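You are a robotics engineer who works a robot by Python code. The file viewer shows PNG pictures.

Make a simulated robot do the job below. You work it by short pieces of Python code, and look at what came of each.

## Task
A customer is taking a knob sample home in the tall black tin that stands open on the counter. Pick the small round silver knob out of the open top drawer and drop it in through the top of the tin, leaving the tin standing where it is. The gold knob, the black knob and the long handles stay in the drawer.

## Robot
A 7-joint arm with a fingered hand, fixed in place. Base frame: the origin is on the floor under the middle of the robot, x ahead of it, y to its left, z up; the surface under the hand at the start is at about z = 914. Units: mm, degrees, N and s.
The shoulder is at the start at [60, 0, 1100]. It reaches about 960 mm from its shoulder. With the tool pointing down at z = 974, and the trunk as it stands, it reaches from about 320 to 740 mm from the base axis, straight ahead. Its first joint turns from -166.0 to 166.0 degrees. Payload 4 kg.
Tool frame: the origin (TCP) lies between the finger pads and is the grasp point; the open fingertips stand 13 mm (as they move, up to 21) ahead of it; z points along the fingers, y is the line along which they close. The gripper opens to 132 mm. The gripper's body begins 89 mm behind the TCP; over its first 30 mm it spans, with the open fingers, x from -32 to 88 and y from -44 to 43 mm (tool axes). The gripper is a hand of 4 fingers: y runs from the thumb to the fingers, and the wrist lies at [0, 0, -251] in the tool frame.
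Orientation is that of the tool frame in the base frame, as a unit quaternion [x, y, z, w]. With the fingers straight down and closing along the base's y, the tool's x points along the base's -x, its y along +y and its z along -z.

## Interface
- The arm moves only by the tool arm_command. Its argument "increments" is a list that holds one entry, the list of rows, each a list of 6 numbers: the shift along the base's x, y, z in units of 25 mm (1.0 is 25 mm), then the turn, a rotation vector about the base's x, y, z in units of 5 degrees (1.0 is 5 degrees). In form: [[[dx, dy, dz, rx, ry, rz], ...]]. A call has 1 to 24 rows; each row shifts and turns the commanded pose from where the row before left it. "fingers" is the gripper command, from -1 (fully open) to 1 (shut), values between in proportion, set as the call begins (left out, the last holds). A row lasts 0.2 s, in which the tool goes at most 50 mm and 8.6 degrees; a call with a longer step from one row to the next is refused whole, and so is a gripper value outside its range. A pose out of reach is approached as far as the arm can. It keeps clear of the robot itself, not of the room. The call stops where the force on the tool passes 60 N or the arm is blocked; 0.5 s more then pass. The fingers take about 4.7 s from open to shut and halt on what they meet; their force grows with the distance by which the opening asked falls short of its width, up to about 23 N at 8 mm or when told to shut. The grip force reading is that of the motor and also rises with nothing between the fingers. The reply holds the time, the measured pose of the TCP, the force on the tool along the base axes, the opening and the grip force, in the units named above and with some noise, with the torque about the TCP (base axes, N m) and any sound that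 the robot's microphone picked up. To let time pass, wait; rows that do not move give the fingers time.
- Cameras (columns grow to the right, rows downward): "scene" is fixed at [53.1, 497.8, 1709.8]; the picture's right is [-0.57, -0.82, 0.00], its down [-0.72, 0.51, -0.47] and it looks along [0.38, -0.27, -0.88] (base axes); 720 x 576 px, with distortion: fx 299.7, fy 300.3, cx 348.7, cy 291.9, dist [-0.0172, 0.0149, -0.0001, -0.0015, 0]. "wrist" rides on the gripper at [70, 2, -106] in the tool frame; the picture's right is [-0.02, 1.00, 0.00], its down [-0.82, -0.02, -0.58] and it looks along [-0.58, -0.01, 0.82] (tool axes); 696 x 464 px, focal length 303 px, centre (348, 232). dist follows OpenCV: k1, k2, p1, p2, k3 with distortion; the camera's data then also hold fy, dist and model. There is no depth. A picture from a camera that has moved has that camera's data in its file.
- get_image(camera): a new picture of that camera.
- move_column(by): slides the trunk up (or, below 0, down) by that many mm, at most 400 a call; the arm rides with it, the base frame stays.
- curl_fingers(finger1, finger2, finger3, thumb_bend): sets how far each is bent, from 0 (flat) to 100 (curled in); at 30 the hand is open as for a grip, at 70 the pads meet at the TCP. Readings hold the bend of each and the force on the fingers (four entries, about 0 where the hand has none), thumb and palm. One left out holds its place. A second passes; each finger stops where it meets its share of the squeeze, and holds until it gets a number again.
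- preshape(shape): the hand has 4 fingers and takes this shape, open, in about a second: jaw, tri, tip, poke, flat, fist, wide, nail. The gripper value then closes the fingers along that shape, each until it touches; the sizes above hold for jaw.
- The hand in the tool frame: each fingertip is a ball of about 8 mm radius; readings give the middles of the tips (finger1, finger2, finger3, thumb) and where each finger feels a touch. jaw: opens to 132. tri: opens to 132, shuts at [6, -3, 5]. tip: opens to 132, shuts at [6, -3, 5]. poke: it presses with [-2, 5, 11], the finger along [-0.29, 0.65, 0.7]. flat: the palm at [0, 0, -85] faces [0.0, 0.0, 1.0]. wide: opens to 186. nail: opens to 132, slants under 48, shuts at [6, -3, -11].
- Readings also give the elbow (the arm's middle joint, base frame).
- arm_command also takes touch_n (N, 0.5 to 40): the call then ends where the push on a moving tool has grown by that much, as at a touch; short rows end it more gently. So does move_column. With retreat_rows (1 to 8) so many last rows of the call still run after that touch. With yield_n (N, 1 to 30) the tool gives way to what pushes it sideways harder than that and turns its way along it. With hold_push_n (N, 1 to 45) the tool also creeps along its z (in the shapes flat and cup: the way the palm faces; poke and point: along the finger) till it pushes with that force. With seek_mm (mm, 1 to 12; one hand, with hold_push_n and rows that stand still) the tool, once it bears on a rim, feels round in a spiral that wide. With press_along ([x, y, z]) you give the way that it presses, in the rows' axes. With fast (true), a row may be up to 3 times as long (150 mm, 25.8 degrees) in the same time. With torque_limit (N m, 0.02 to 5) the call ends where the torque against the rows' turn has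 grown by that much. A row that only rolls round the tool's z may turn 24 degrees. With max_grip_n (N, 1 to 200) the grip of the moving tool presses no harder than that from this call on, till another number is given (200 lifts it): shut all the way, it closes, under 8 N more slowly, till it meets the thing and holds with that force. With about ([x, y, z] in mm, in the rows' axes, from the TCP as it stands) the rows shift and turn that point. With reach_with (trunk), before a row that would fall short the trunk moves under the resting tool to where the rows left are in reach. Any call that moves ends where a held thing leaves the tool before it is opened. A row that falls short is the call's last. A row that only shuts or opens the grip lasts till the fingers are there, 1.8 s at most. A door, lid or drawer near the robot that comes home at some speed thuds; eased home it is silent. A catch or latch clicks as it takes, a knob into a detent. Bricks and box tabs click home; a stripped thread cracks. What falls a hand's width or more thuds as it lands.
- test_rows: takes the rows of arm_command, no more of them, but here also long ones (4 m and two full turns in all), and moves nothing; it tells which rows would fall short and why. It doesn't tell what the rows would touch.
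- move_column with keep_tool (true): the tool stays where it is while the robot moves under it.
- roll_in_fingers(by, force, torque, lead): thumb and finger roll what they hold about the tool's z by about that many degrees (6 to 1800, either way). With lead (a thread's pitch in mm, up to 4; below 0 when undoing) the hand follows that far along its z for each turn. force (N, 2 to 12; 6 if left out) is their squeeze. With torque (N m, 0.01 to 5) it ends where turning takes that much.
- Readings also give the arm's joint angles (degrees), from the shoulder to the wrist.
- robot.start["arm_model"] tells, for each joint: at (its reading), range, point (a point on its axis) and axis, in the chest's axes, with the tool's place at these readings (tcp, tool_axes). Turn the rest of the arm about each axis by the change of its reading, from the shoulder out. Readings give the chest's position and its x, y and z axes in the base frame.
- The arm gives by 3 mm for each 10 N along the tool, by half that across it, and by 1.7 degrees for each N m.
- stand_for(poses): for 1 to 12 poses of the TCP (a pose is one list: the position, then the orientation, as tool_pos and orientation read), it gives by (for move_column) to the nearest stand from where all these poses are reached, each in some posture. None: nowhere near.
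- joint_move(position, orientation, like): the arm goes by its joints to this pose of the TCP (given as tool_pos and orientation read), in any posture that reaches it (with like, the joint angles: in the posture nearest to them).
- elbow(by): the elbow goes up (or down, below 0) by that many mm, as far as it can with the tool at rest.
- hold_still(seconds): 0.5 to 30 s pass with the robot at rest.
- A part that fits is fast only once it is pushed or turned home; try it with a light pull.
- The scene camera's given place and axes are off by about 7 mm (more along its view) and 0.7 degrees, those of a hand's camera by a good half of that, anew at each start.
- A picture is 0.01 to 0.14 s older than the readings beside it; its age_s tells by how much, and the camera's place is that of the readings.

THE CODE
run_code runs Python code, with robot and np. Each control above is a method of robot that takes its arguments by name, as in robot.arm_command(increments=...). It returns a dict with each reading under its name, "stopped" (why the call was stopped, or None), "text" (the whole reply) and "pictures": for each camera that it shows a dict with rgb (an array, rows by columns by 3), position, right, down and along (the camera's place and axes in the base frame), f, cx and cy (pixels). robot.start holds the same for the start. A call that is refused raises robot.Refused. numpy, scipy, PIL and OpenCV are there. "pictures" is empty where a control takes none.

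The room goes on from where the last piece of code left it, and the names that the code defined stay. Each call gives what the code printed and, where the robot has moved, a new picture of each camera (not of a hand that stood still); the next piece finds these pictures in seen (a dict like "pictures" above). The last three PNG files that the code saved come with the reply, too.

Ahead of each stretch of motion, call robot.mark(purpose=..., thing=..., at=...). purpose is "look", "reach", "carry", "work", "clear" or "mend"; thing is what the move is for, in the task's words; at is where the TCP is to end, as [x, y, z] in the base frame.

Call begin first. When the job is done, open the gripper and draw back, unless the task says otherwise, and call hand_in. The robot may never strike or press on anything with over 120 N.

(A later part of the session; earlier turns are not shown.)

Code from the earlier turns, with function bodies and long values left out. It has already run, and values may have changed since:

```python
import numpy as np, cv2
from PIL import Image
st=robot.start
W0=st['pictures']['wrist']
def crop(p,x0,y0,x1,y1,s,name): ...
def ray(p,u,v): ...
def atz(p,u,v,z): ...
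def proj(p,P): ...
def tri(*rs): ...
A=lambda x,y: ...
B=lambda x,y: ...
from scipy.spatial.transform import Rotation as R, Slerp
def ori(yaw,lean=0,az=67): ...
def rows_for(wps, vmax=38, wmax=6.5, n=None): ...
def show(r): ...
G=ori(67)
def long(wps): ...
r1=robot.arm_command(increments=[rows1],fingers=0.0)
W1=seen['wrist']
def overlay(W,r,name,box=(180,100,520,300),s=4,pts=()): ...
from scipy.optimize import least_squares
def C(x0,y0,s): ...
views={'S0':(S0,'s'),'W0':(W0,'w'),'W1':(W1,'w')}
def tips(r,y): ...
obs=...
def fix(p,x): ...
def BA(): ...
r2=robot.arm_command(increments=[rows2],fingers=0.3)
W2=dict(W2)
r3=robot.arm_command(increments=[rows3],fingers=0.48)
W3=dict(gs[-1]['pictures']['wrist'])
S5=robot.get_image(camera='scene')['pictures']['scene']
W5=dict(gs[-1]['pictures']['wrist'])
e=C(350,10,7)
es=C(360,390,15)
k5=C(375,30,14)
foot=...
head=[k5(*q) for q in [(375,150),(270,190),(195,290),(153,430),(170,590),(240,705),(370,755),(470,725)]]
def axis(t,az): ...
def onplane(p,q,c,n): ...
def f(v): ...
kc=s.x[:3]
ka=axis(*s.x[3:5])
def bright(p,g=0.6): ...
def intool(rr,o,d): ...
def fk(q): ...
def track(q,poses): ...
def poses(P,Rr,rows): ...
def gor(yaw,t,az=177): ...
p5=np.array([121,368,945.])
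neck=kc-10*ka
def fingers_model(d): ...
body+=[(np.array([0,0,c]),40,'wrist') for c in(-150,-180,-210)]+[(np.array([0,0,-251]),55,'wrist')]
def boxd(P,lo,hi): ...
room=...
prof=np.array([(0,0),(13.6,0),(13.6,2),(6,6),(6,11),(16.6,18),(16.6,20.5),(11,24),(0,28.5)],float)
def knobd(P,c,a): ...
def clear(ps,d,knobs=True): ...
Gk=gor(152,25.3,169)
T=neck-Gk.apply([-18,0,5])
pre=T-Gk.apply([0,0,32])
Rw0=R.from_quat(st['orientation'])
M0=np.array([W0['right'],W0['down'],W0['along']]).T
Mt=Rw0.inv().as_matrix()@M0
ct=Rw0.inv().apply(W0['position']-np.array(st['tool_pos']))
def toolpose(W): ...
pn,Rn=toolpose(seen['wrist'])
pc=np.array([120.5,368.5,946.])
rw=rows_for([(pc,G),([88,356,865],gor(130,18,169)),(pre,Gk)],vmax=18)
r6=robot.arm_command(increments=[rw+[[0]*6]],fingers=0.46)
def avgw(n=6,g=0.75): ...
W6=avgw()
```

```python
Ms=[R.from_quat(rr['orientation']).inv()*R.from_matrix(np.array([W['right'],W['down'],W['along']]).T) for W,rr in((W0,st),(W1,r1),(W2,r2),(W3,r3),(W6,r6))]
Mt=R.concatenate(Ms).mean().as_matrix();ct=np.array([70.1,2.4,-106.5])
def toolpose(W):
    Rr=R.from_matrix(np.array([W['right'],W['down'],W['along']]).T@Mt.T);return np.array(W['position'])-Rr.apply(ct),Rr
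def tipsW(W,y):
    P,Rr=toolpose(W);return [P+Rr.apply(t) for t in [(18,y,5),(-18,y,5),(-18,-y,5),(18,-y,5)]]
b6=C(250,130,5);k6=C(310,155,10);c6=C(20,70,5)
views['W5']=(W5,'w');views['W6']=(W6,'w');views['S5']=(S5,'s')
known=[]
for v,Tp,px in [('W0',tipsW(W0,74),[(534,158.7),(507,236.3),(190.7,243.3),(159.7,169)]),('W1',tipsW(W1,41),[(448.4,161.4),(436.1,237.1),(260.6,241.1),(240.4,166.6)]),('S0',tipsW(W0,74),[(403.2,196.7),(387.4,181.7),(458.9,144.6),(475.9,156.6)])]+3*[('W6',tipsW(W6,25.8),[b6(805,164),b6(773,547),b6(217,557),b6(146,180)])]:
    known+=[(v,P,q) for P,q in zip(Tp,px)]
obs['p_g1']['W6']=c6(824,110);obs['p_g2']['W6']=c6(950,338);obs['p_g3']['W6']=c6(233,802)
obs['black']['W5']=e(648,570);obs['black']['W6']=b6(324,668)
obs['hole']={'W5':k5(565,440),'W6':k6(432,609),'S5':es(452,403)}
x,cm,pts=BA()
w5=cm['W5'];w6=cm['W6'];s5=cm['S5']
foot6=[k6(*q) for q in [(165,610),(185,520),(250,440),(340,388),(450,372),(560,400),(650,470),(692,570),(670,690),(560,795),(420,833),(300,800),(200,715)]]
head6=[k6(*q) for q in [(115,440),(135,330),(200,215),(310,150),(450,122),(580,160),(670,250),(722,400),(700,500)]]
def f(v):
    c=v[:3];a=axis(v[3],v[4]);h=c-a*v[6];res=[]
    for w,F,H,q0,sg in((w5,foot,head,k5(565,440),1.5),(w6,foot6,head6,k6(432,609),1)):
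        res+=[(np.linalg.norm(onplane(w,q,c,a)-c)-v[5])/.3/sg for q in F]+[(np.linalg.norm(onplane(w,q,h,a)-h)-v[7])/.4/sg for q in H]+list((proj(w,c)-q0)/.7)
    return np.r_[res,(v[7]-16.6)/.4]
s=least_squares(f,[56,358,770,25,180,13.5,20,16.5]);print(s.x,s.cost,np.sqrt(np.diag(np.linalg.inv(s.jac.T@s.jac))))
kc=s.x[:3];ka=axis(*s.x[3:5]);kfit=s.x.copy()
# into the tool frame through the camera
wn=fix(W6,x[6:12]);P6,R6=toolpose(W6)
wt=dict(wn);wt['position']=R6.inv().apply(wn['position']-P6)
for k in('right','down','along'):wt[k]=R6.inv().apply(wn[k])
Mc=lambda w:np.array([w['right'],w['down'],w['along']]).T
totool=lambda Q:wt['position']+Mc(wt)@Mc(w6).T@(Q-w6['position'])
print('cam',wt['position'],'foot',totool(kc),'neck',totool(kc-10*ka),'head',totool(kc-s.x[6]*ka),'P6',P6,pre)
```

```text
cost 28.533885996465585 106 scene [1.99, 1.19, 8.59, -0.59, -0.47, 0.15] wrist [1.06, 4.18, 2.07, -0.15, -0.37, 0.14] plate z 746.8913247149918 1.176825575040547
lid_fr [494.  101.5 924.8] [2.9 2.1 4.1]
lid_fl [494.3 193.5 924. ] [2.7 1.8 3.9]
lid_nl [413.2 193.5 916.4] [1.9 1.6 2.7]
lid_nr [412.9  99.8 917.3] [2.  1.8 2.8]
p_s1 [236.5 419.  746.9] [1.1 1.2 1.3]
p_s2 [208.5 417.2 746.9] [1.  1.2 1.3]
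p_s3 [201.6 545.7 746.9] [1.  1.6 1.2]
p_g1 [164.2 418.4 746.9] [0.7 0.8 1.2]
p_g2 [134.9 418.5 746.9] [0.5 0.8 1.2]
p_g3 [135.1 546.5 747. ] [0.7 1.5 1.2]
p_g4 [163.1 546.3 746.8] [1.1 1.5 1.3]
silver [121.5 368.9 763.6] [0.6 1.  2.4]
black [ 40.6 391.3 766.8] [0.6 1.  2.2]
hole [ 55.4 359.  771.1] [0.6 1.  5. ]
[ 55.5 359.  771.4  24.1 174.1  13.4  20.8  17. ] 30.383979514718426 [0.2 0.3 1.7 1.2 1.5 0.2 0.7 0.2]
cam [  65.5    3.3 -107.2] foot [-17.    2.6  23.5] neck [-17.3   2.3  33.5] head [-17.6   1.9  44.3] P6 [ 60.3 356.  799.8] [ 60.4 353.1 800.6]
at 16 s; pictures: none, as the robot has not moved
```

```python
T=P6+R6.apply([0.3,2.0,29.8])
print(T,clear([(T,R6)],25.8))
robot.mark(purpose="mend",thing="small round silver knob",at=[round(float(v),1) for v in T])
r7=robot.arm_command(increments=[rows_for([(P6,Gk),(T,Gk)],n=6)+[[0]*6]])
show(r7)
W7=avgw();crop(W7,265,185,435,315,6,'a.png');print(toolpose(W7)[0])
```

```text
[ 72.1 351.7 772.7] {'front': (25.0, 'box'), 'panel': (28.0, 'palm'), 'side': (20.0, 'pip'), 'floor': (4.5, 'nail-18+1'), 'counter': (98.3, 'cam'), 'tin': (263.3, 'pip'), 'silver': (3.2, 'dist-18+1'), 'black': (6.9, 'dist-18-1')}
stopped None
t 17.0
tool_pos [72.7, 347.7, 773.4]
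orientation [0.947, -0.237, 0.217, -0.012]
force [0.5, 0.6, 0.4]
gripper_width 36.0
grip_force 0.0
shape tri
bend [59.0, 59.0, 59.0, 59.0]
finger forces [0.0, 0.0, 0.4, 0.1, 0.0, 0.0]
fingertips [[17.9, 25.5, 5.0], [-18.0, 26.2, 5.9], [-17.8, -26.0, 6.5], [18.7, -26.2, 4.4]]
joint angles [-99.0, 47.5, 5.8, 124.9, -57.6, 32.5, -82.8]
elbow [11.7, 291.9, 1324.8]
chest position [-0.1, 0.4, 1100.3]
touch [None, None, [-18.4, -19.8, 8.0], None]
joints allow a turn about the tool's z of [20.0, -100.0]
[ 72.8 348.5 772.1]
at 17 s; pictures: scene, wrist, a.png
```

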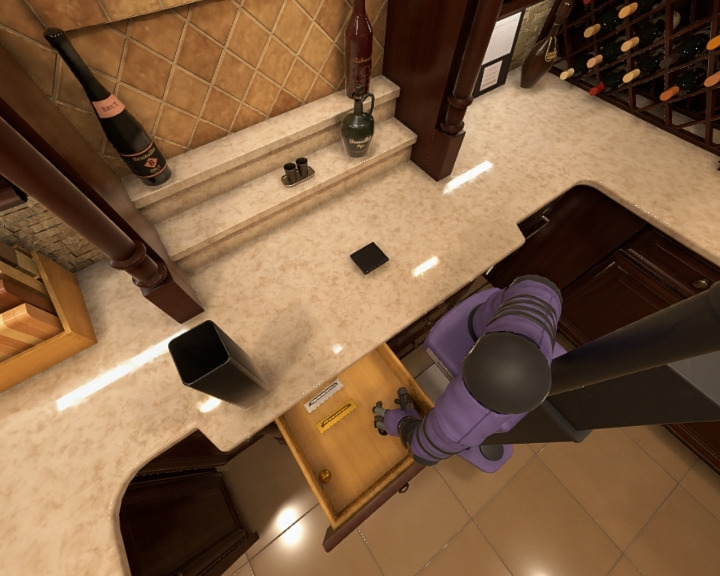

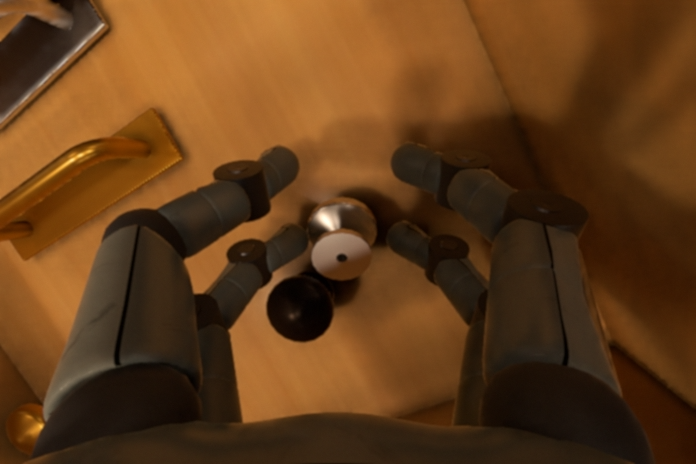

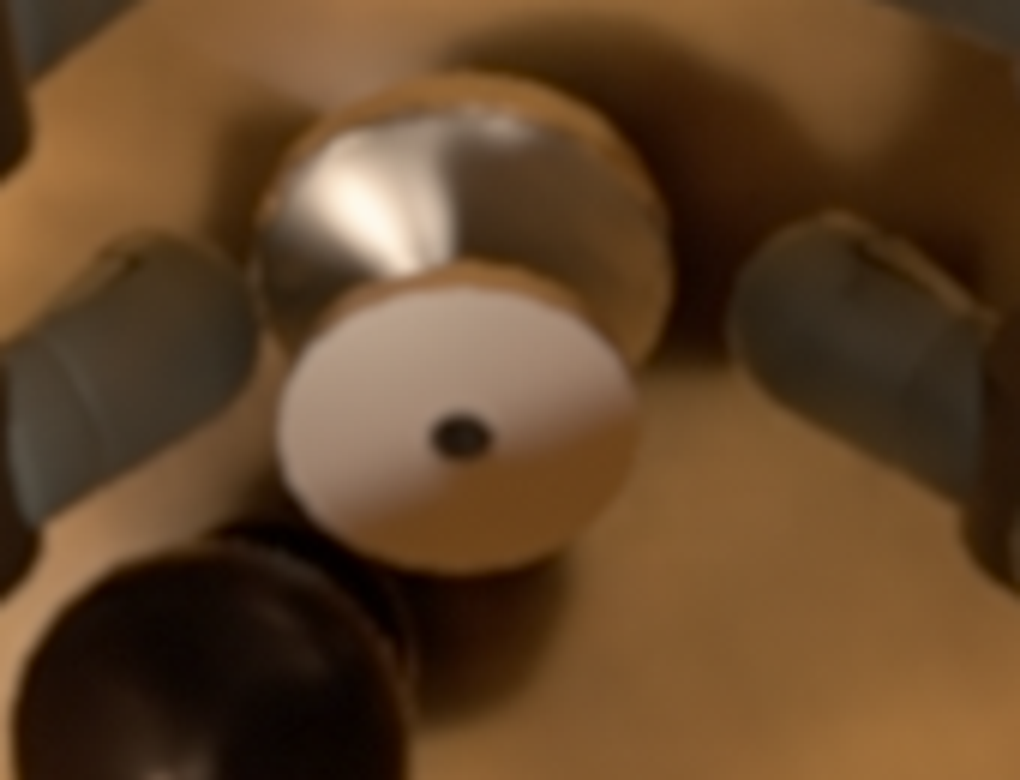

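```python
k7=C(265,185,6)
foot7=[k7(*q) for q in [(277,430),(295,365),(360,308),(460,285),(560,310),(620,360),(641,425),(615,500),(550,555),(455,577),(360,553),(300,495)]]
head7=[k7(*q) for q in [(250,270),(275,185),(345,110),(470,68),(570,95),(640,165),(676,260),(660,340)]]
def fitk(F,H,q0,w=wt,rf=13.45,hh=20.6,rh=17.0):
    def f(v):
        c=v[:3];a=np.array([np.tan(np.radians(v[3])),np.tan(np.radians(v[4])),1]);a/=np.linalg.norm(a);h=c+a*v[6]
        return np.r_[[(np.linalg.norm(onplane(w,q,c,a)-c)-v[5])/.25 for q in F],[(np.linalg.norm(onplane(w,q,h,a)-h)-v[7])/.4 for q in H],(proj(w,c)-q0)/.7,(v[5]-rf)/.1,(v[6]-hh)/.7,(v[7]-rh)/.3]
    s=least_squares(f,[-18,0,-5,0,0,rf,hh,rh]);print('foot centre, tilt x,y, sizes',s.x,s.cost,np.sqrt(np.diag(np.linalg.inv(s.jac.T@s.jac))));return s.x
v7=fitk(foot7,head7,k7(462,433))
P7,R7=toolpose(W7);print('world',P7+R7.apply(v7[:3]),'before',kc, R7.inv().apply(kc-P7))
w7=fix(W7,x[6:12]);print('black',atz(w7,300.5,308,766))
```

```text
foot centre, tilt x,y, sizes [-19.5  -2.7  -6.8  -1.5  -0.2  13.3  21.9  17.5] 15.664195401022496 [0.7 0.1 0.9 0.8 0.5 0.1 0.5 0.2]
world [ 55.7 360.3 770.6] before [ 55.5 359.  771.4] [-18.8  -1.5  -7.4]
black [ 41.5 391.3 766. ]
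at 17 s; pictures: none, as the robot has not moved
```

```python
dlt=R7.apply([-1.3,-2.5,0])
robot.mark(purpose="mend",thing="small round silver knob",at=[round(float(v),1) for v in P7+dlt])
r8=robot.arm_command(increments=[[[float(v) for v in dlt/25]+[0,0,0]]+[[0]*6]*7],fingers=1,max_grip_n=4)
show(r8)
W8=avgw();crop(W8,265,185,435,315,6,'a.png');print(toolpose(W8)[0],P7+dlt)
```

```text
stopped None
t 19.1
tool_pos [71.7, 352.0, 773.1]
orientation [0.947, -0.237, 0.217, -0.012]
force [-0.8, -0.7, 1.6]
gripper_width 2.8
grip_force 2.3
shape tri
bend [70.0, 64.0, 61.0, 70.0]
finger forces [0.0, 2.3, 1.0, 0.0, 0.0, 0.1]
fingertips [[17.5, 6.6, 6.4], [-18.4, 17.9, 5.8], [-18.2, -22.7, 4.5], [19.5, -6.1, 6.0]]
joint angles [-98.6, 47.5, 6.2, 124.2, -57.1, 33.1, -83.7]
elbow [10.2, 294.6, 1323.2]
chest position [-0.1, 0.2, 1100.3]
mean force [-0.08, -0.06, 0.24]
touch [None, [-19.7, 15.2, 9.7], [-17.4, -17.6, 8.5], None]
joints allow a turn about the tool's z of [30.0, -100.0]
[ 71.1 353.  773.4] [ 72.9 351.3 771.9]
at 19 s; pictures: scene, wrist, a.png
```

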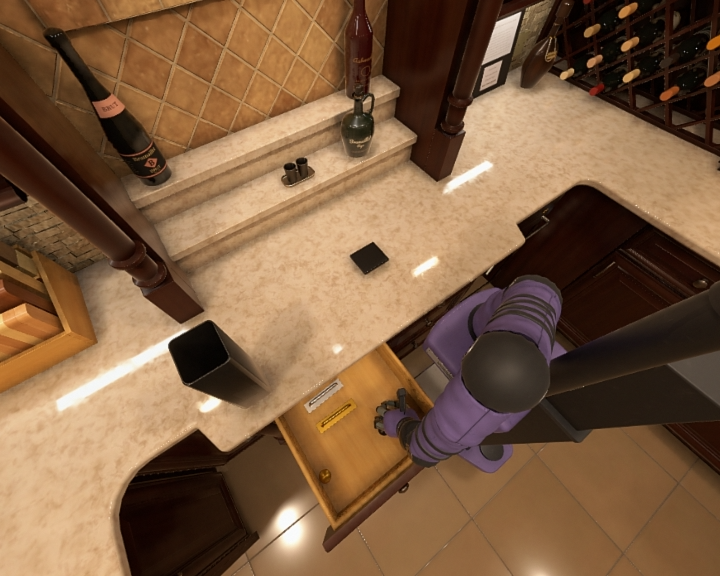

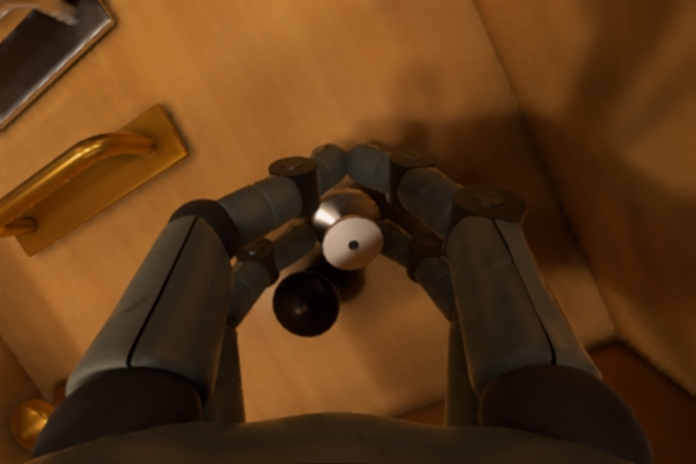

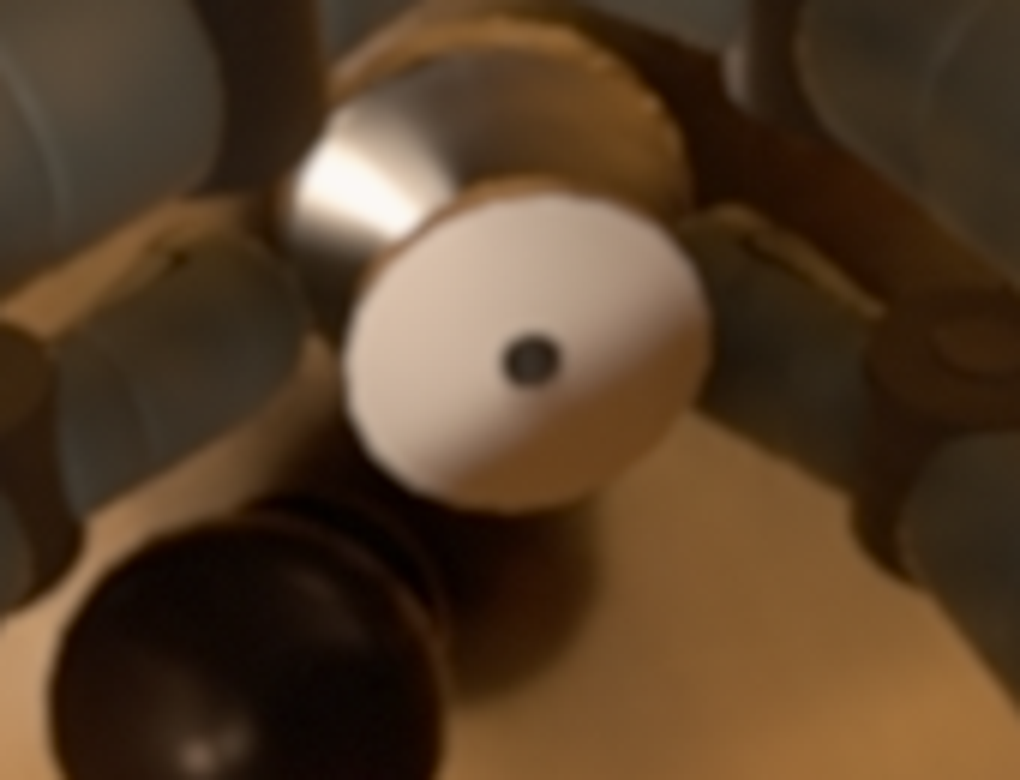

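```python
foot8=[k7(*q) for q in [(343,370),(362,295),(425,228),(530,192),(620,205),(685,255),(714,325),(690,420),(620,485),(510,517),(420,495),(362,440)]]
head8=[k7(*q) for q in [(272,225),(290,150),(335,88),(420,35),(500,15),(590,38),(665,100),(694,190)]]
v8=fitk(foot8,head8,k7(531,357),hh=21.5,rh=17.3)
def kaxis(v):
    a=np.array([np.tan(np.radians(v[3])),np.tan(np.radians(v[4])),1]);return a/np.linalg.norm(a)
def rh_(v,P):
    a=kaxis(v);d=np.array(P)-v[:3];h=d@a;return round(float(np.linalg.norm(d-h*a)),1),round(float(h),1),np.round(d-h*a,1)
for v,rr in((v7,r7),(v8,r8)):
    for i in(1,2):print('tip',rh_(v,rr['fingertips'][i]),'touch',rr['touch'][i] and rh_(v,rr['touch'][i]))
P8,R8=toolpose(W8);print('world',P8+R8.apply(v8[:3]),R8.apply(-kaxis(v8))*100)
crop(bright(W8,0.6),290,195,410,285,9,'a.png')
```

```text
foot centre, tilt x,y, sizes [-13.8   2.6  -5.3  -5.8  -9.1  13.4  21.8  17.4] 2.03259604814508 [0.7 0.1 0.9 1.  0.6 0.1 0.6 0.2]
tip (29.0, 12.5, array([ 1.8, 29. ,  0.2])) touch None
tip (23.3, 13.3, array([  2. , -23.2,  -0. ])) touch (17.1, 14.8, array([  1.4, -17. ,  -0. ]))
tip (17.3, 8.9, array([-3.7, 16.7,  2.3])) touch (15.5, 13.3, array([-4.6, 14.7,  1.9]))
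tip (23.6, 14.0, array([ -3. , -23.1,  -4. ])) touch (17.9, 17.0, array([ -1.9, -17.5,  -3. ]))
world [ 56.8 357.4 772.2] [-39.8 -10.6  91.1]
at 19 s; pictures: a.png
```

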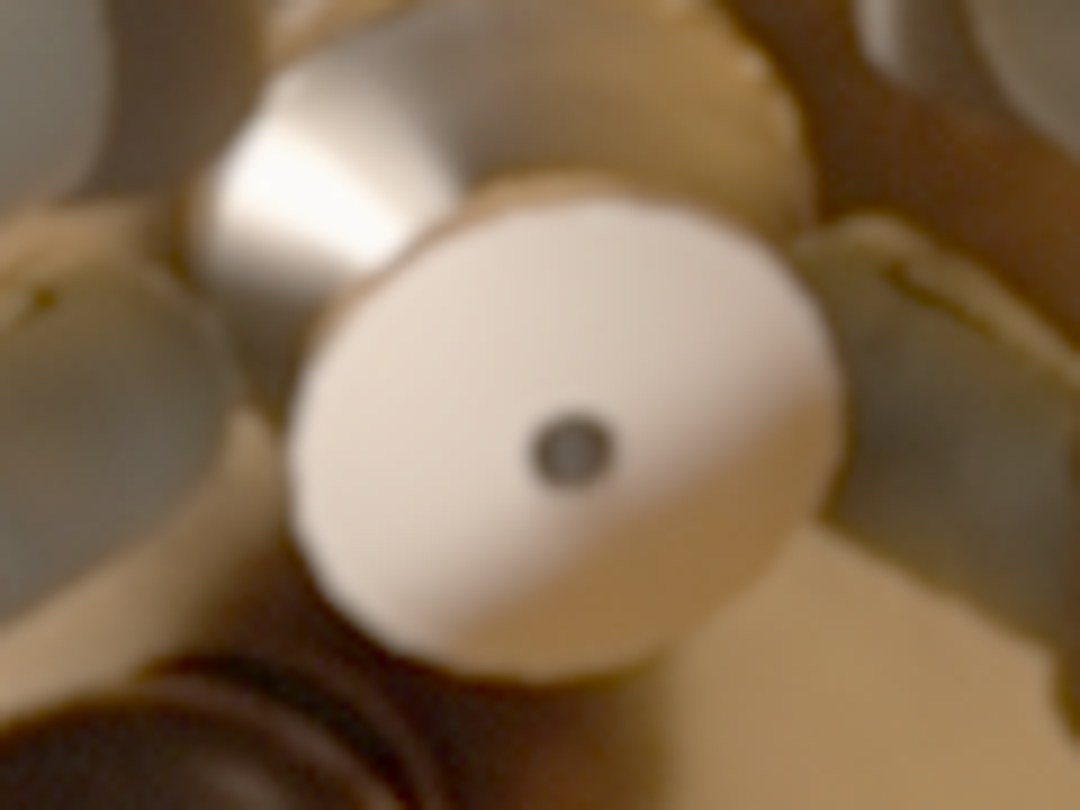

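```python
a8=kaxis(v8);N=P8+R8.apply(v8[:3]+7.5*a8)
ad=kaxis([0,0,0,-5.5,-5]);rv=np.cross([0,0,1],ad)
Rn=R8*R.from_rotvec(rv);T=N-Rn.apply([-18.2,0,5.3])
kc=P8+R8.apply(v8[:3]);ka=-R8.apply(a8)
print(T,clear([(T,Rn)],23))
cmd=np.array([72.3,351.6,773.3]);base=(cmd+P8)/2
robot.mark(purpose="mend",thing="small round silver knob",at=[round(float(v),1) for v in T])
r9=robot.arm_command(increments=[[[0]*6]+rows_for([(base,R8),(T,Rn)],n=3)+[[0]*6]*2],fingers=0.5)
show(r9)
W9=avgw();crop(W9,265,185,435,315,6,'a.png');print(toolpose(W9)[0],T)
```

```text
[ 72.9 349.7 776.1] {'front': (32.4, 'box'), 'panel': (35.6, 'box'), 'side': (13.8, 'pip'), 'floor': (7.7, 'nail-18+1'), 'counter': (90.9, 'cam'), 'tin': (267.6, 'pip'), 'silver': (2.0, 'dist-18+1'), 'black': (8.0, 'dist-18-1')}
stopped None
t 21.0
tool_pos [73.3, 348.6, 776.6]
orientation [0.955, -0.225, 0.184, -0.062]
force [0.6, -0.3, -0.6]
gripper_width 32.4
grip_force 0.2
shape tri
bend [60.0, 60.0, 60.0, 60.0]
finger forces [0.0, 0.0, 0.0, 0.1, 0.1, 0.0]
fingertips [[19.0, 25.4, 5.3], [-18.1, 24.4, 5.2], [-17.6, -24.6, 5.4], [18.9, -24.0, 4.8]]
joint angles [-104.8, 44.8, -1.3, 130.8, -70.6, 22.5, -69.8]
elbow [-12.6, 278.5, 1335.1]
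chest position [-0.1, 0.3, 1100.6]
mean force [-0.14, 0.09, 0.15]
joints allow a turn about the tool's z of [0.0, -110.0]
[ 71.7 348.8 776.1] [ 72.9 349.7 776.1]
at 21 s; pictures: scene, wrist, a.png
```

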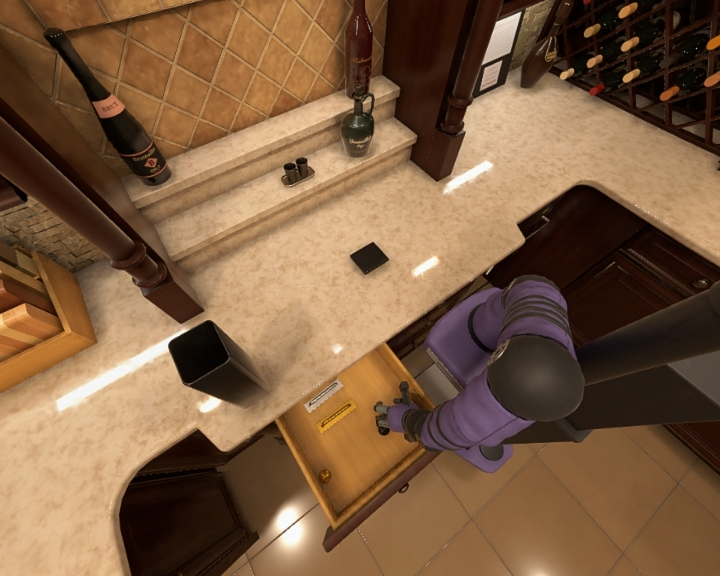

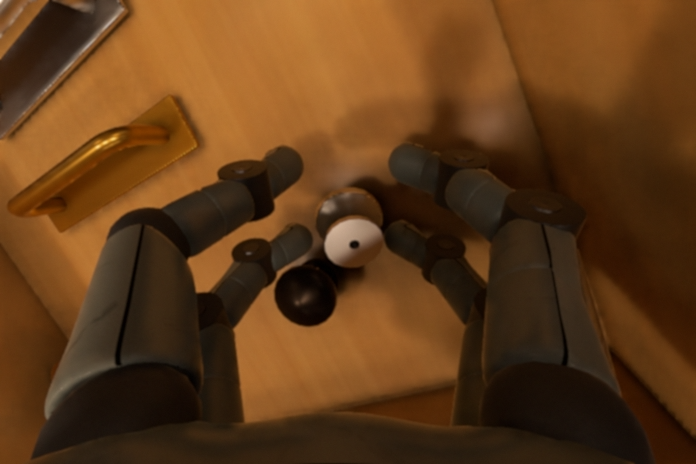

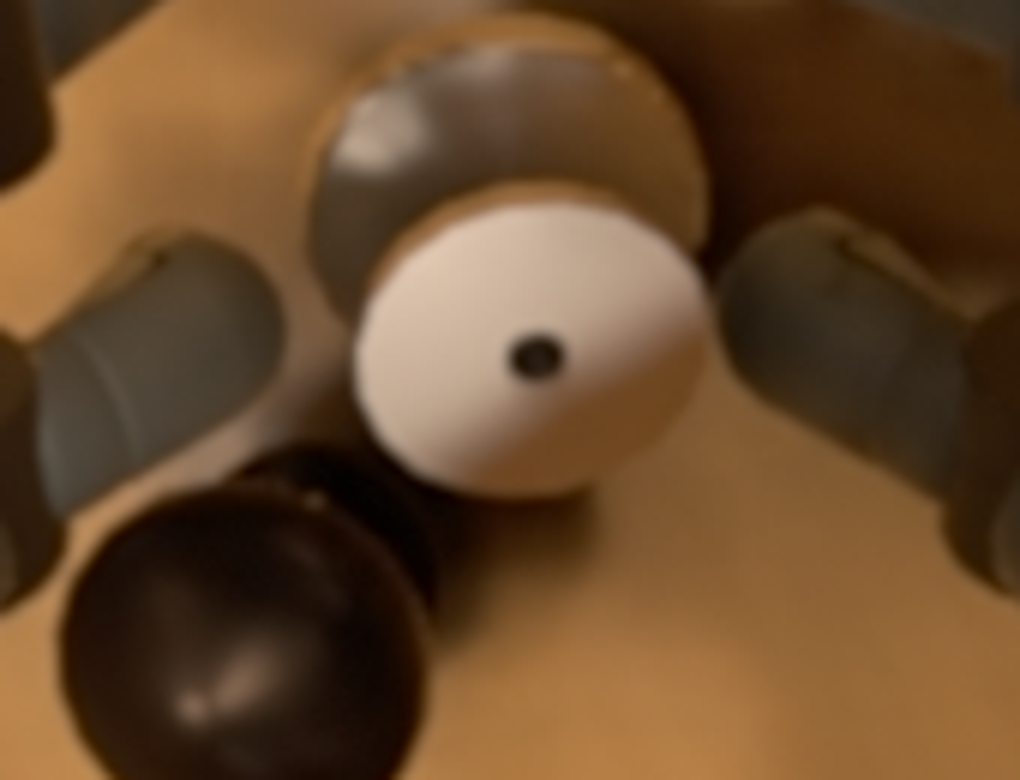

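```python
foot9=[k7(*q) for q in [(353,360),(373,295),(435,233),(535,198),(625,210),(688,258),(717,325),(695,405),(625,470),(520,500),(430,478),(372,425)]]
head9=[k7(*q) for q in [(300,225),(315,145),(360,80),(440,28),(520,12),(610,35),(680,100),(712,190)]]
v9=fitk(foot9,head9,k7(536,353),hh=21.5,rh=17.3)
P9,R9=toolpose(W9);a9=kaxis(v9)
print('neck',v9[:3]+7.5*a9,'world',P9+R9.apply(v9[:3]),R9.apply(-a9)*100)
for n,q,xx in(('f3',k7(182,335),-18),('f2',k7(820,323),-18)):print(n,onplane(wt,q,np.array([xx,0,0.]),np.array([1.,0,0])))
```

```text
foot centre, tilt x,y, sizes [-16.5   3.   -1.3  -2.3  -6.2  13.4  21.7  17.3] 3.342450879361712 [0.7 0.1 0.9 0.9 0.6 0.1 0.6 0.2]
neck [-16.8   2.2   6.2] world [ 56.3 353.5 771.4] [-38.6 -15.   91. ]
f3 [-18.  -24.3   4.4]
f2 [-18.   24.6   4.1]
at 21 s; pictures: none, as the robot has not moved
```

```python
dlt=R9.apply([0.5,1.6,1.2])
robot.mark(purpose="mend",thing="small round silver knob",at=[round(float(v),1) for v in P9+dlt])
r10=robot.arm_command(increments=[[[float(v) for v in dlt/25]+[0,0,0]]+[[0]*6]*8],fingers=1,max_grip_n=5)
show(r10)
W10=avgw();crop(W10,265,185,435,315,6,'a.png');print(toolpose(W10)[0],P9+dlt)
```

```text
stopped None
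t 23.2
tool_pos [74.3, 347.0, 774.6]
orientation [0.955, -0.225, 0.184, -0.062]
force [-0.4, -0.2, 0.4]
gripper_width 4.5
grip_force 3.0
shape tri
bend [70.0, 65.0, 63.0, 70.0]
finger forces [0.1, 2.9, 2.7, 0.0, 0.1, 0.0]
fingertips [[17.7, 7.3, 5.5], [-18.0, 16.5, 4.9], [-17.9, -19.3, 4.5], [19.2, -5.0, 4.9]]
joint angles [-104.1, 45.0, -0.5, 131.1, -72.3, 22.9, -68.2]
elbow [-8.4, 278.3, 1334.5]
chest position [-0.1, 0.3, 1100.2]
mean force [0.0, -0.14, 0.41]
touch [None, [-16.6, 15.1, 13.8], [-16.5, -18.9, 14.3], None]
joints allow a turn about the tool's z of [0.0, -110.0]
[ 73.  347.5 774.7] [ 71.9 347.2 774.8]
at 23 s; pictures: scene, wrist, a.png
```

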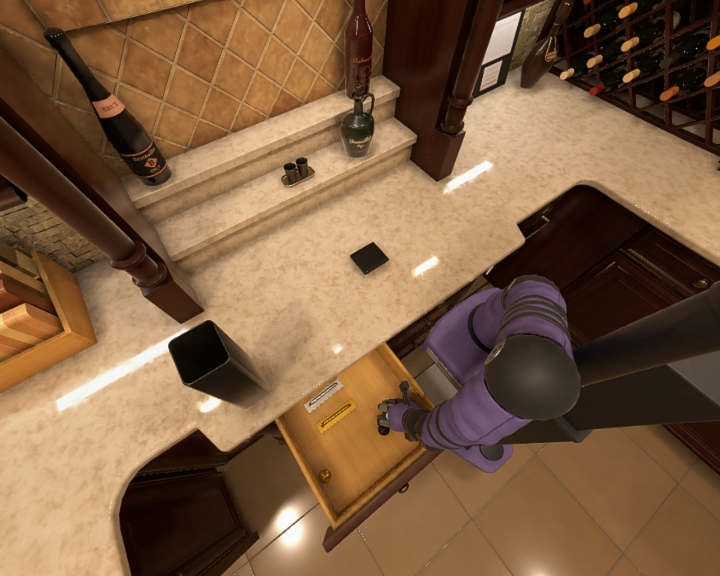

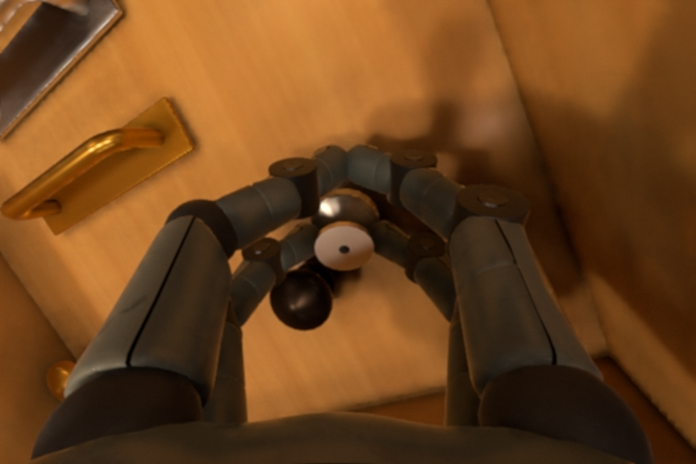

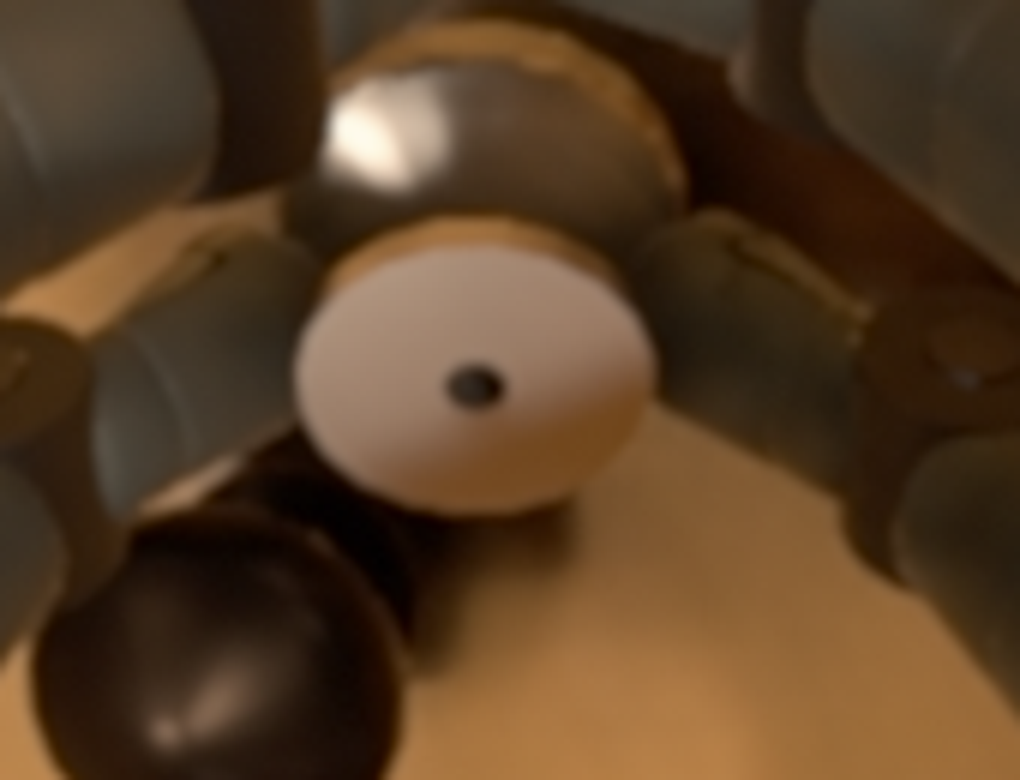

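```python
foot10=[k7(*q) for q in [(294,380),(312,318),(375,265),(480,243),(570,262),(635,312),(660,370),(640,432),(575,492),(475,517),(380,495),(318,440)]]
head10=[k7(*q) for q in [(276,215),(335,78),(405,32),(490,15),(580,42),(655,110),(690,185)]]
v10=fitk(foot10,head10,k7(474,383),hh=21.5,rh=17.3)
P10,R10=toolpose(W10);a10=kaxis(v10)
print('neck',v10[:3]+7.5*a10,'world',P10+R10.apply(v10[:3]),R10.apply(-a10)*100)
for i in(1,2):print('tip',rh_(v10,r10['fingertips'][i]),'touch',rh_(v10,r10['touch'][i]))
```

```text
foot centre, tilt x,y, sizes [-18.   -1.5  -2.8   3.2   0.1  13.4  22.6  17.3] 8.4970364184916 [0.7 0.1 0.9 0.8 0.6 0.1 0.5 0.2]
neck [-17.6  -1.5   4.7] world [ 57.6 356.9 771.8] [-42.3  -0.8  90.6]
tip (18.0, 7.7, array([-0.4, 18. , -0. ])) touch (16.6, 16.7, array([ 0.5, 16.6, -0.1]))
tip (17.8, 7.2, array([ -0.3, -17.8,   0.1])) touch (17.4, 17.1, array([  0.5, -17.4,   0. ]))
at 23 s; pictures: none, as the robot has not moved
```

```python
def hole(W,q0=(344,249),r=7):
    g=np.asarray(W['rgb']).astype(float).mean(2);u,v=q0
    for it in range(4):
        ui,vi=int(round(u)),int(round(v));p=g[vi-r:vi+r+1,ui-r:ui+r+1]
        w=np.clip((np.median(p)+p.min())/2-p,0,None);yy,xx=np.mgrid[-r:r+1,-r:r+1]
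        u=ui+(w*xx).sum()/w.sum();v=vi+(w*yy).sum()/w.sum()
    return round(float(u),2),round(float(v),2)
print(hole(W10),hole(avgw(3)))
robot.mark(purpose="carry",thing="small round silver knob",at=[316,624,1245])
r11=robot.arm_command(increments=[[[0,0,.12,0,0,0],[0,0,.2,0,0,0],[0,0,.12,0,0,0],[0]*6,[0]*6]])
show(r11)
W11=avgw();print(hole(W11));crop(W11,265,185,435,315,6,'a.png');print(toolpose(W11)[0])
```

```text
(344.91, 249.2) (344.95, 249.2)
stopped None
t 24.3
tool_pos [74.3, 347.2, 786.1]
orientation [0.955, -0.225, 0.184, -0.062]
force [0.7, 0.7, 0.0]
gripper_width 4.5
grip_force 3.0
shape tri
bend [70.0, 65.0, 63.0, 70.0]
finger forces [0.0, 2.6, 2.5, 0.1, 0.1, 0.1]
fingertips [[17.7, 7.3, 5.5], [-18.9, 17.3, 5.3], [-17.9, -19.3, 4.5], [18.9, -6.2, 5.7]]
joint angles [-102.7, 43.0, 1.0, 131.5, -70.0, 24.4, -71.2]
elbow [-4.6, 271.7, 1343.9]
chest position [-0.1, 0.4, 1100.3]
mean force [-0.3, -0.12, -0.39]
touch [None, [-17.0, 14.7, 13.2], [-17.1, -19.0, 14.7], None]
joints allow a turn about the tool's z of [10.0, -110.0]
(344.06, 249.15)
[ 72.6 348.  786.2]
at 24 s; pictures: scene, wrist, a.png
```

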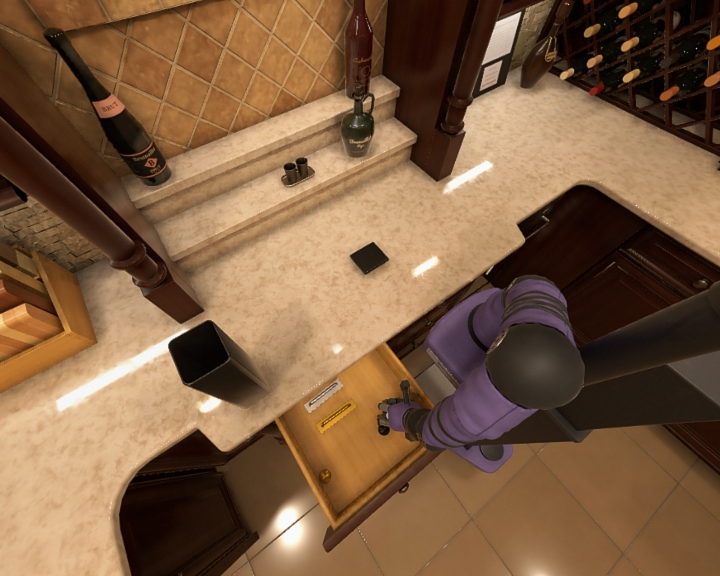

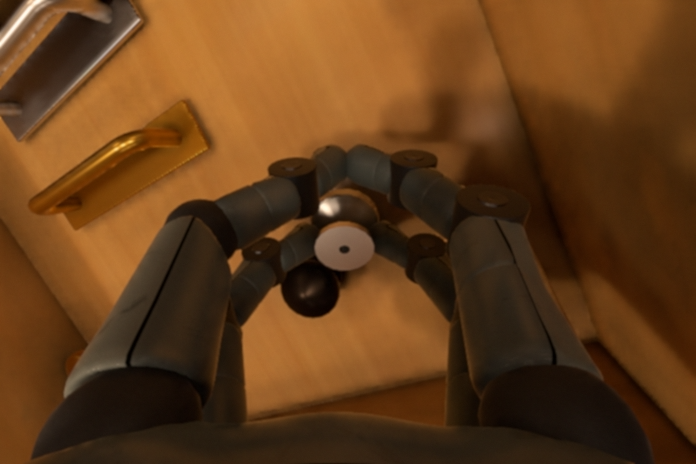

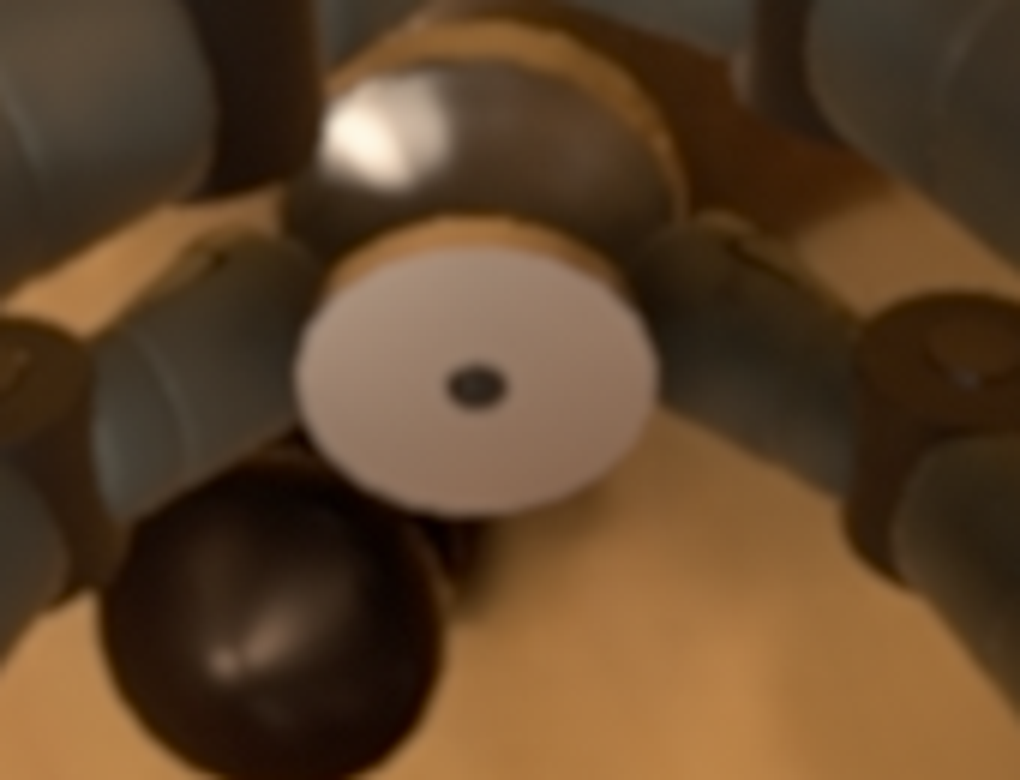

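```python
P11,R11=toolpose(W11);kt=np.array([-17,-1.5,13.])
L=ori(115,33);over=np.array([316,623,1266.])-L.apply(kt)
mid=(np.array([178,448,1232.]),ori(128,24,45))
wa=[(P11,R11),([88,356,900],ori(149,22,10)),([125,390,1080],ori(138,22,28)),mid]
wb=[mid,([235,520,1278],ori(122,28,56)),(over,L)]
ra=rows_for(wa,n=24);rb=rows_for(wb,vmax=20)
print(over,len(rb),np.linalg.norm(np.array(ra)[:,:3],axis=1).max()*25)
ps=poses(P11,R11,ra+rb)
print(clear(ps,18,False))
print(track(r11['joint angles'],ps)[::3])
print(robot.test_rows(increments=[long([(P11,R11)]+ps[1::2]+[(over-[0,0,35],L)])])['text'])
```

```text
[ 319.8  602.3 1270.1] 14 21.767350045319297
{'front': (39.3, 'box'), 'panel': (42.1, 'box'), 'side': (15.6, 'pip'), 'floor': (25.9, 'nail-18+1'), 'counter': (87.6, 'dip18-1'), 'tin': (25.9, 'nail18+1'), 'black': (19.3, 'dist-18-1')}
[[-102.1   41.8    1.6  131.8  -68.8   25.   -72.4]
 [ -96.6   32.     6.4  133.6  -59.5   29.9  -82.7]
 [ -90.5   21.7   11.1  133.4  -49.    35.5  -94.3]
 [ -85.5   12.5   13.5  131.1  -39.4   40.3 -104.5]
 [ -81.9    5.5   13.8  126.3  -31.3   45.7 -113.4]
 [ -79.5    1.1   12.5  119.6  -25.4   51.3 -120.2]
 [ -77.5   -0.5   10.6  110.9  -20.9   56.8 -125.4]
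 [ -75.7    0.5    8.7  100.2  -17.4   62.2 -129.1]
 [ -74.9    1.8    7.9   95.   -16.2   64.3 -130.3]
 [ -73.1    6.2    6.5   85.3  -13.8   65.8 -132.2]
 [ -70.7   11.8    5.2   76.8  -10.8   64.8 -133.7]
 [ -67.4   18.1    4.5   69.    -6.6   62.9 -135.5]
 [ -64.3   24.6    4.6   60.9   -3.    61.8 -136.9]]
every row is in reach
fingertips at the last pose, as now bent (base frame): [[324.0, 588.0, 1222.0], [299.0, 613.0, 1231.0], [330.0, 625.0, 1246.0], [335.0, 591.0, 1226.0]]
at 24 s; pictures: scene, wrist
```

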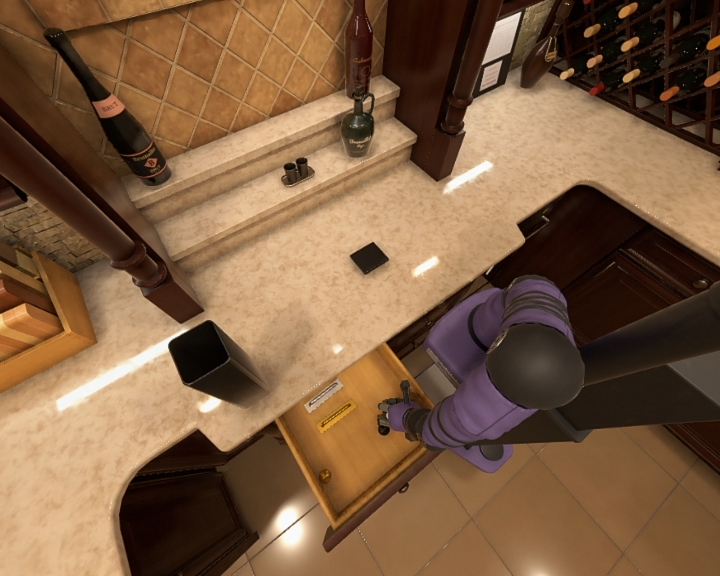

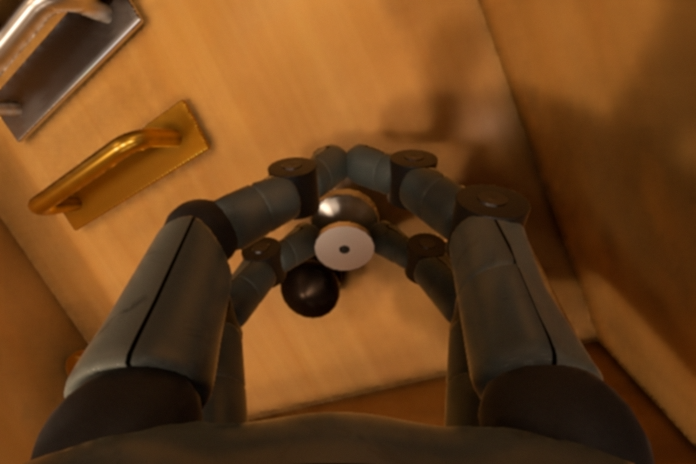

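```python
robot.mark(purpose="carry",thing="small round silver knob",at=[320,602,1250])
r12=robot.arm_command(increments=[ra])
W12=robot.get_image(camera='wrist')['pictures']['wrist'];h12=hole(W12);print(h12,r12['stopped'],r12['finger forces'],r12.get('touch'))
if r12['stopped'] is None and np.hypot(h12[0]-344,h12[1]-249)<4 and min(r12['finger forces'][1:3])>1:
    r13=robot.arm_command(increments=[rb+[[0]*6]]);show(r13)
    W13=avgw();print(hole(W13),toolpose(W13)[0],over)
else:show(r12)
```

```text
(344.48, 249.2) None [0.1, 2.7, 2.4, 0.0, 0.1, 0.0] [None, [-17.8, 15.3, 14.2], [-16.8, -18.6, 13.8], None]
stopped None
t 33.0
tool_pos [322.1, 600.2, 1270.1]
orientation [0.807, -0.517, -0.048, -0.281]
force [0.2, 0.0, 0.3]
gripper_width 6.7
grip_force 3.5
shape tri
bend [71.0, 65.0, 63.0, 71.0]
finger forces [0.0, 2.6, 2.3, 0.0, 0.0, 0.0]
fingertips [[17.7, 7.3, 5.5], [-18.9, 17.3, 5.3], [-17.9, -19.3, 4.5], [18.9, -6.1, 3.3]]
joint angles [-63.4, 25.3, 4.8, 60.3, -2.3, 61.4, -137.1]
elbow [144.5, 172.4, 1419.0]
chest position [-0.0, 0.3, 1100.6]
touch [None, [-17.8, 15.5, 14.2], [-16.9, -19.2, 13.5], None]
joints allow a turn about the tool's z of [330.0, -40.0]
(344.06, 249.24) [ 321.2  601.7 1269.4] [ 319.8  602.3 1270.1]
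at 33 s; pictures: scene, wrist
```

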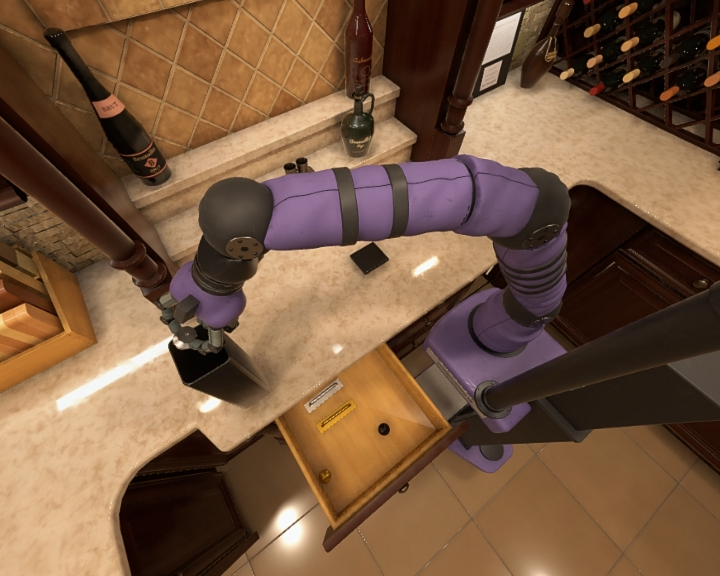

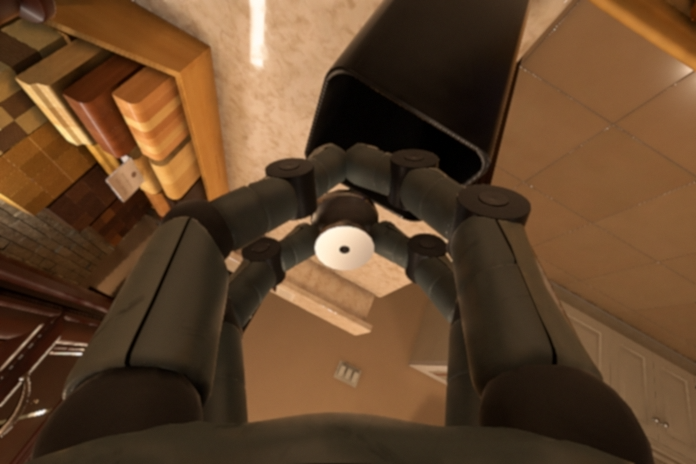

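```python
w13=fix(W13,x[6:12]);s0=cm['S0']
rimS=[B(*q) for q in [(533,450),(537,465),(530,487),(410,560),(300,627),(280,631),(258,610),(215,510),(173,410),(172,385),(190,358),(295,300),(395,245),(415,241),(437,255),(485,350)]]
im=cv2.resize(np.ascontiguousarray(bright(W13,.7)['rgb'][40:280,260:540]),None,fx=4,fy=4,interpolation=cv2.INTER_CUBIC)
for z,col in((1208,(255,0,0)),(1215,(0,255,0)),(1222,(0,128,255))):
    Q=np.array([atz(s0,*q,z) for q in rimS]);print(z,Q.min(0),Q.max(0),(Q.min(0)+Q.max(0))/2)
    pl=np.array([(proj(w13,P)-[260,40]+.5)*4 for P in Q]).astype(np.int32)
    cv2.polylines(im,[pl],True,col,1)
Image.fromarray(im).save('a.png')
P13,R13=toolpose(W13);print('knob',P13+R13.apply(kt))
```

```text
1208 [ 277.2  582.9 1208. ] [ 368.2  663.7 1208. ] [ 322.7  623.3 1208. ]
1215 [ 274.   581.7 1215. ] [ 363.8  661.3 1215. ] [ 318.9  621.5 1215. ]
1222 [ 270.9  580.4 1222. ] [ 359.3  658.9 1222. ] [ 315.1  619.7 1222. ]
knob [ 317.5  622.4 1265.4]
at 33 s; pictures: a.png
```

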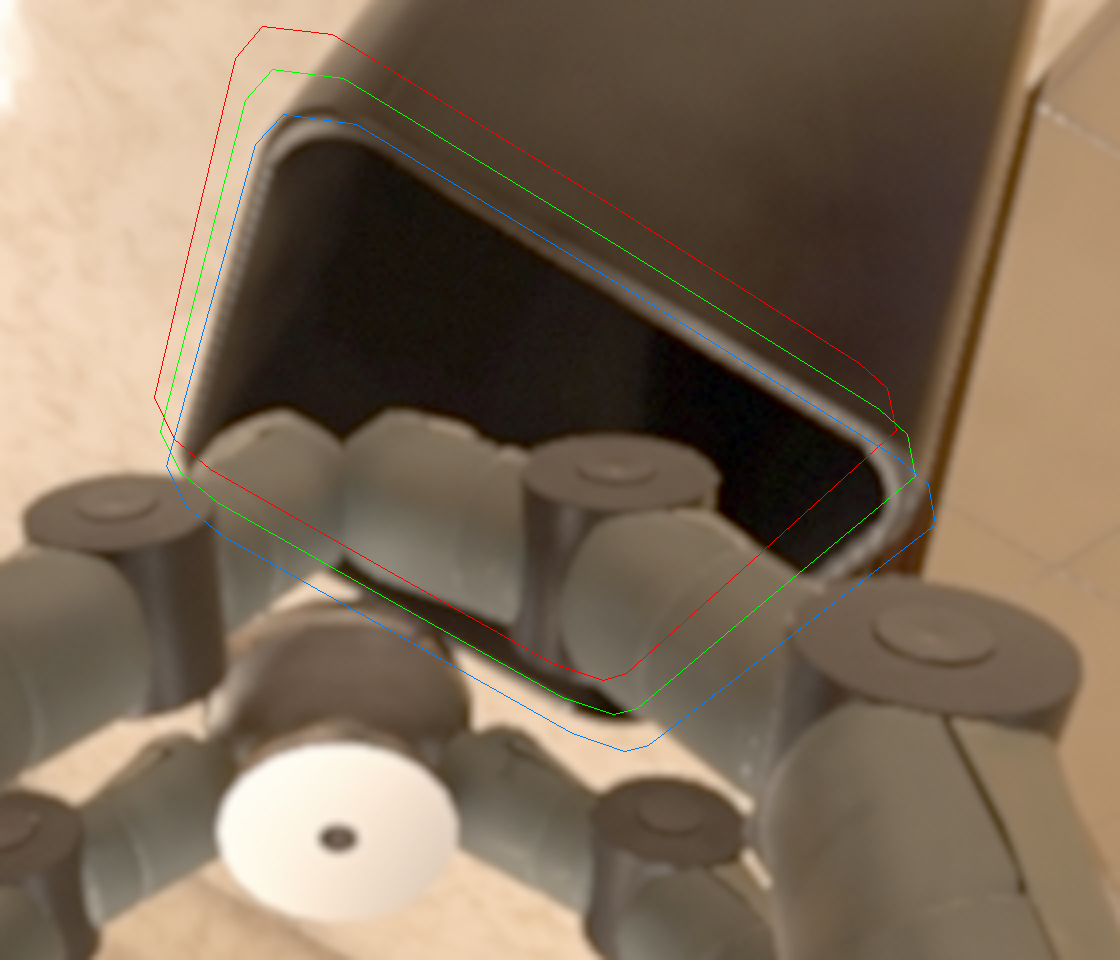

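```python
cr=C(260,40,4)
for z in (1214,1217,1220):print(z,[atz(w13,*cr(*q),z)[:2] for q in [(400,152),(820,405),(262,175),(190,440),(835,570),(345,570),(570,703)]])
room['tin']=([271,582,914],[360,662,1221])
for dz in (10,14,18):print(dz,clear([(P13+[-1,0,-dz],R13)],28,False)['tin'])
```

```text
1214 [array([344.2, 586.8]), array([288.1, 587.1]), array([358.8, 599.3]), array([359.1, 651.5]), array([270.8, 607.6]), array([327.8, 661.5]), array([283. , 663.2])]
1217 [array([343.8, 584.4]), array([289. , 584.8]), array([358. , 596.6]), array([358.2, 647.5]), array([272.1, 604.7]), array([327.7, 657.3]), array([284.1, 658.9])]
1220 [array([343.3, 582.1]), array([290. , 582.5]), array([357.1, 594. ]), array([357.4, 643.6]), array([273.5, 601.9]), array([327.7, 653.1]), array([285.2, 654.7])]
10 (8.2, 'nail18+1')
14 (4.2, 'nail18+1')
18 (0.2, 'nail18+1')
at 33 s; pictures: none, as the robot has not moved
```

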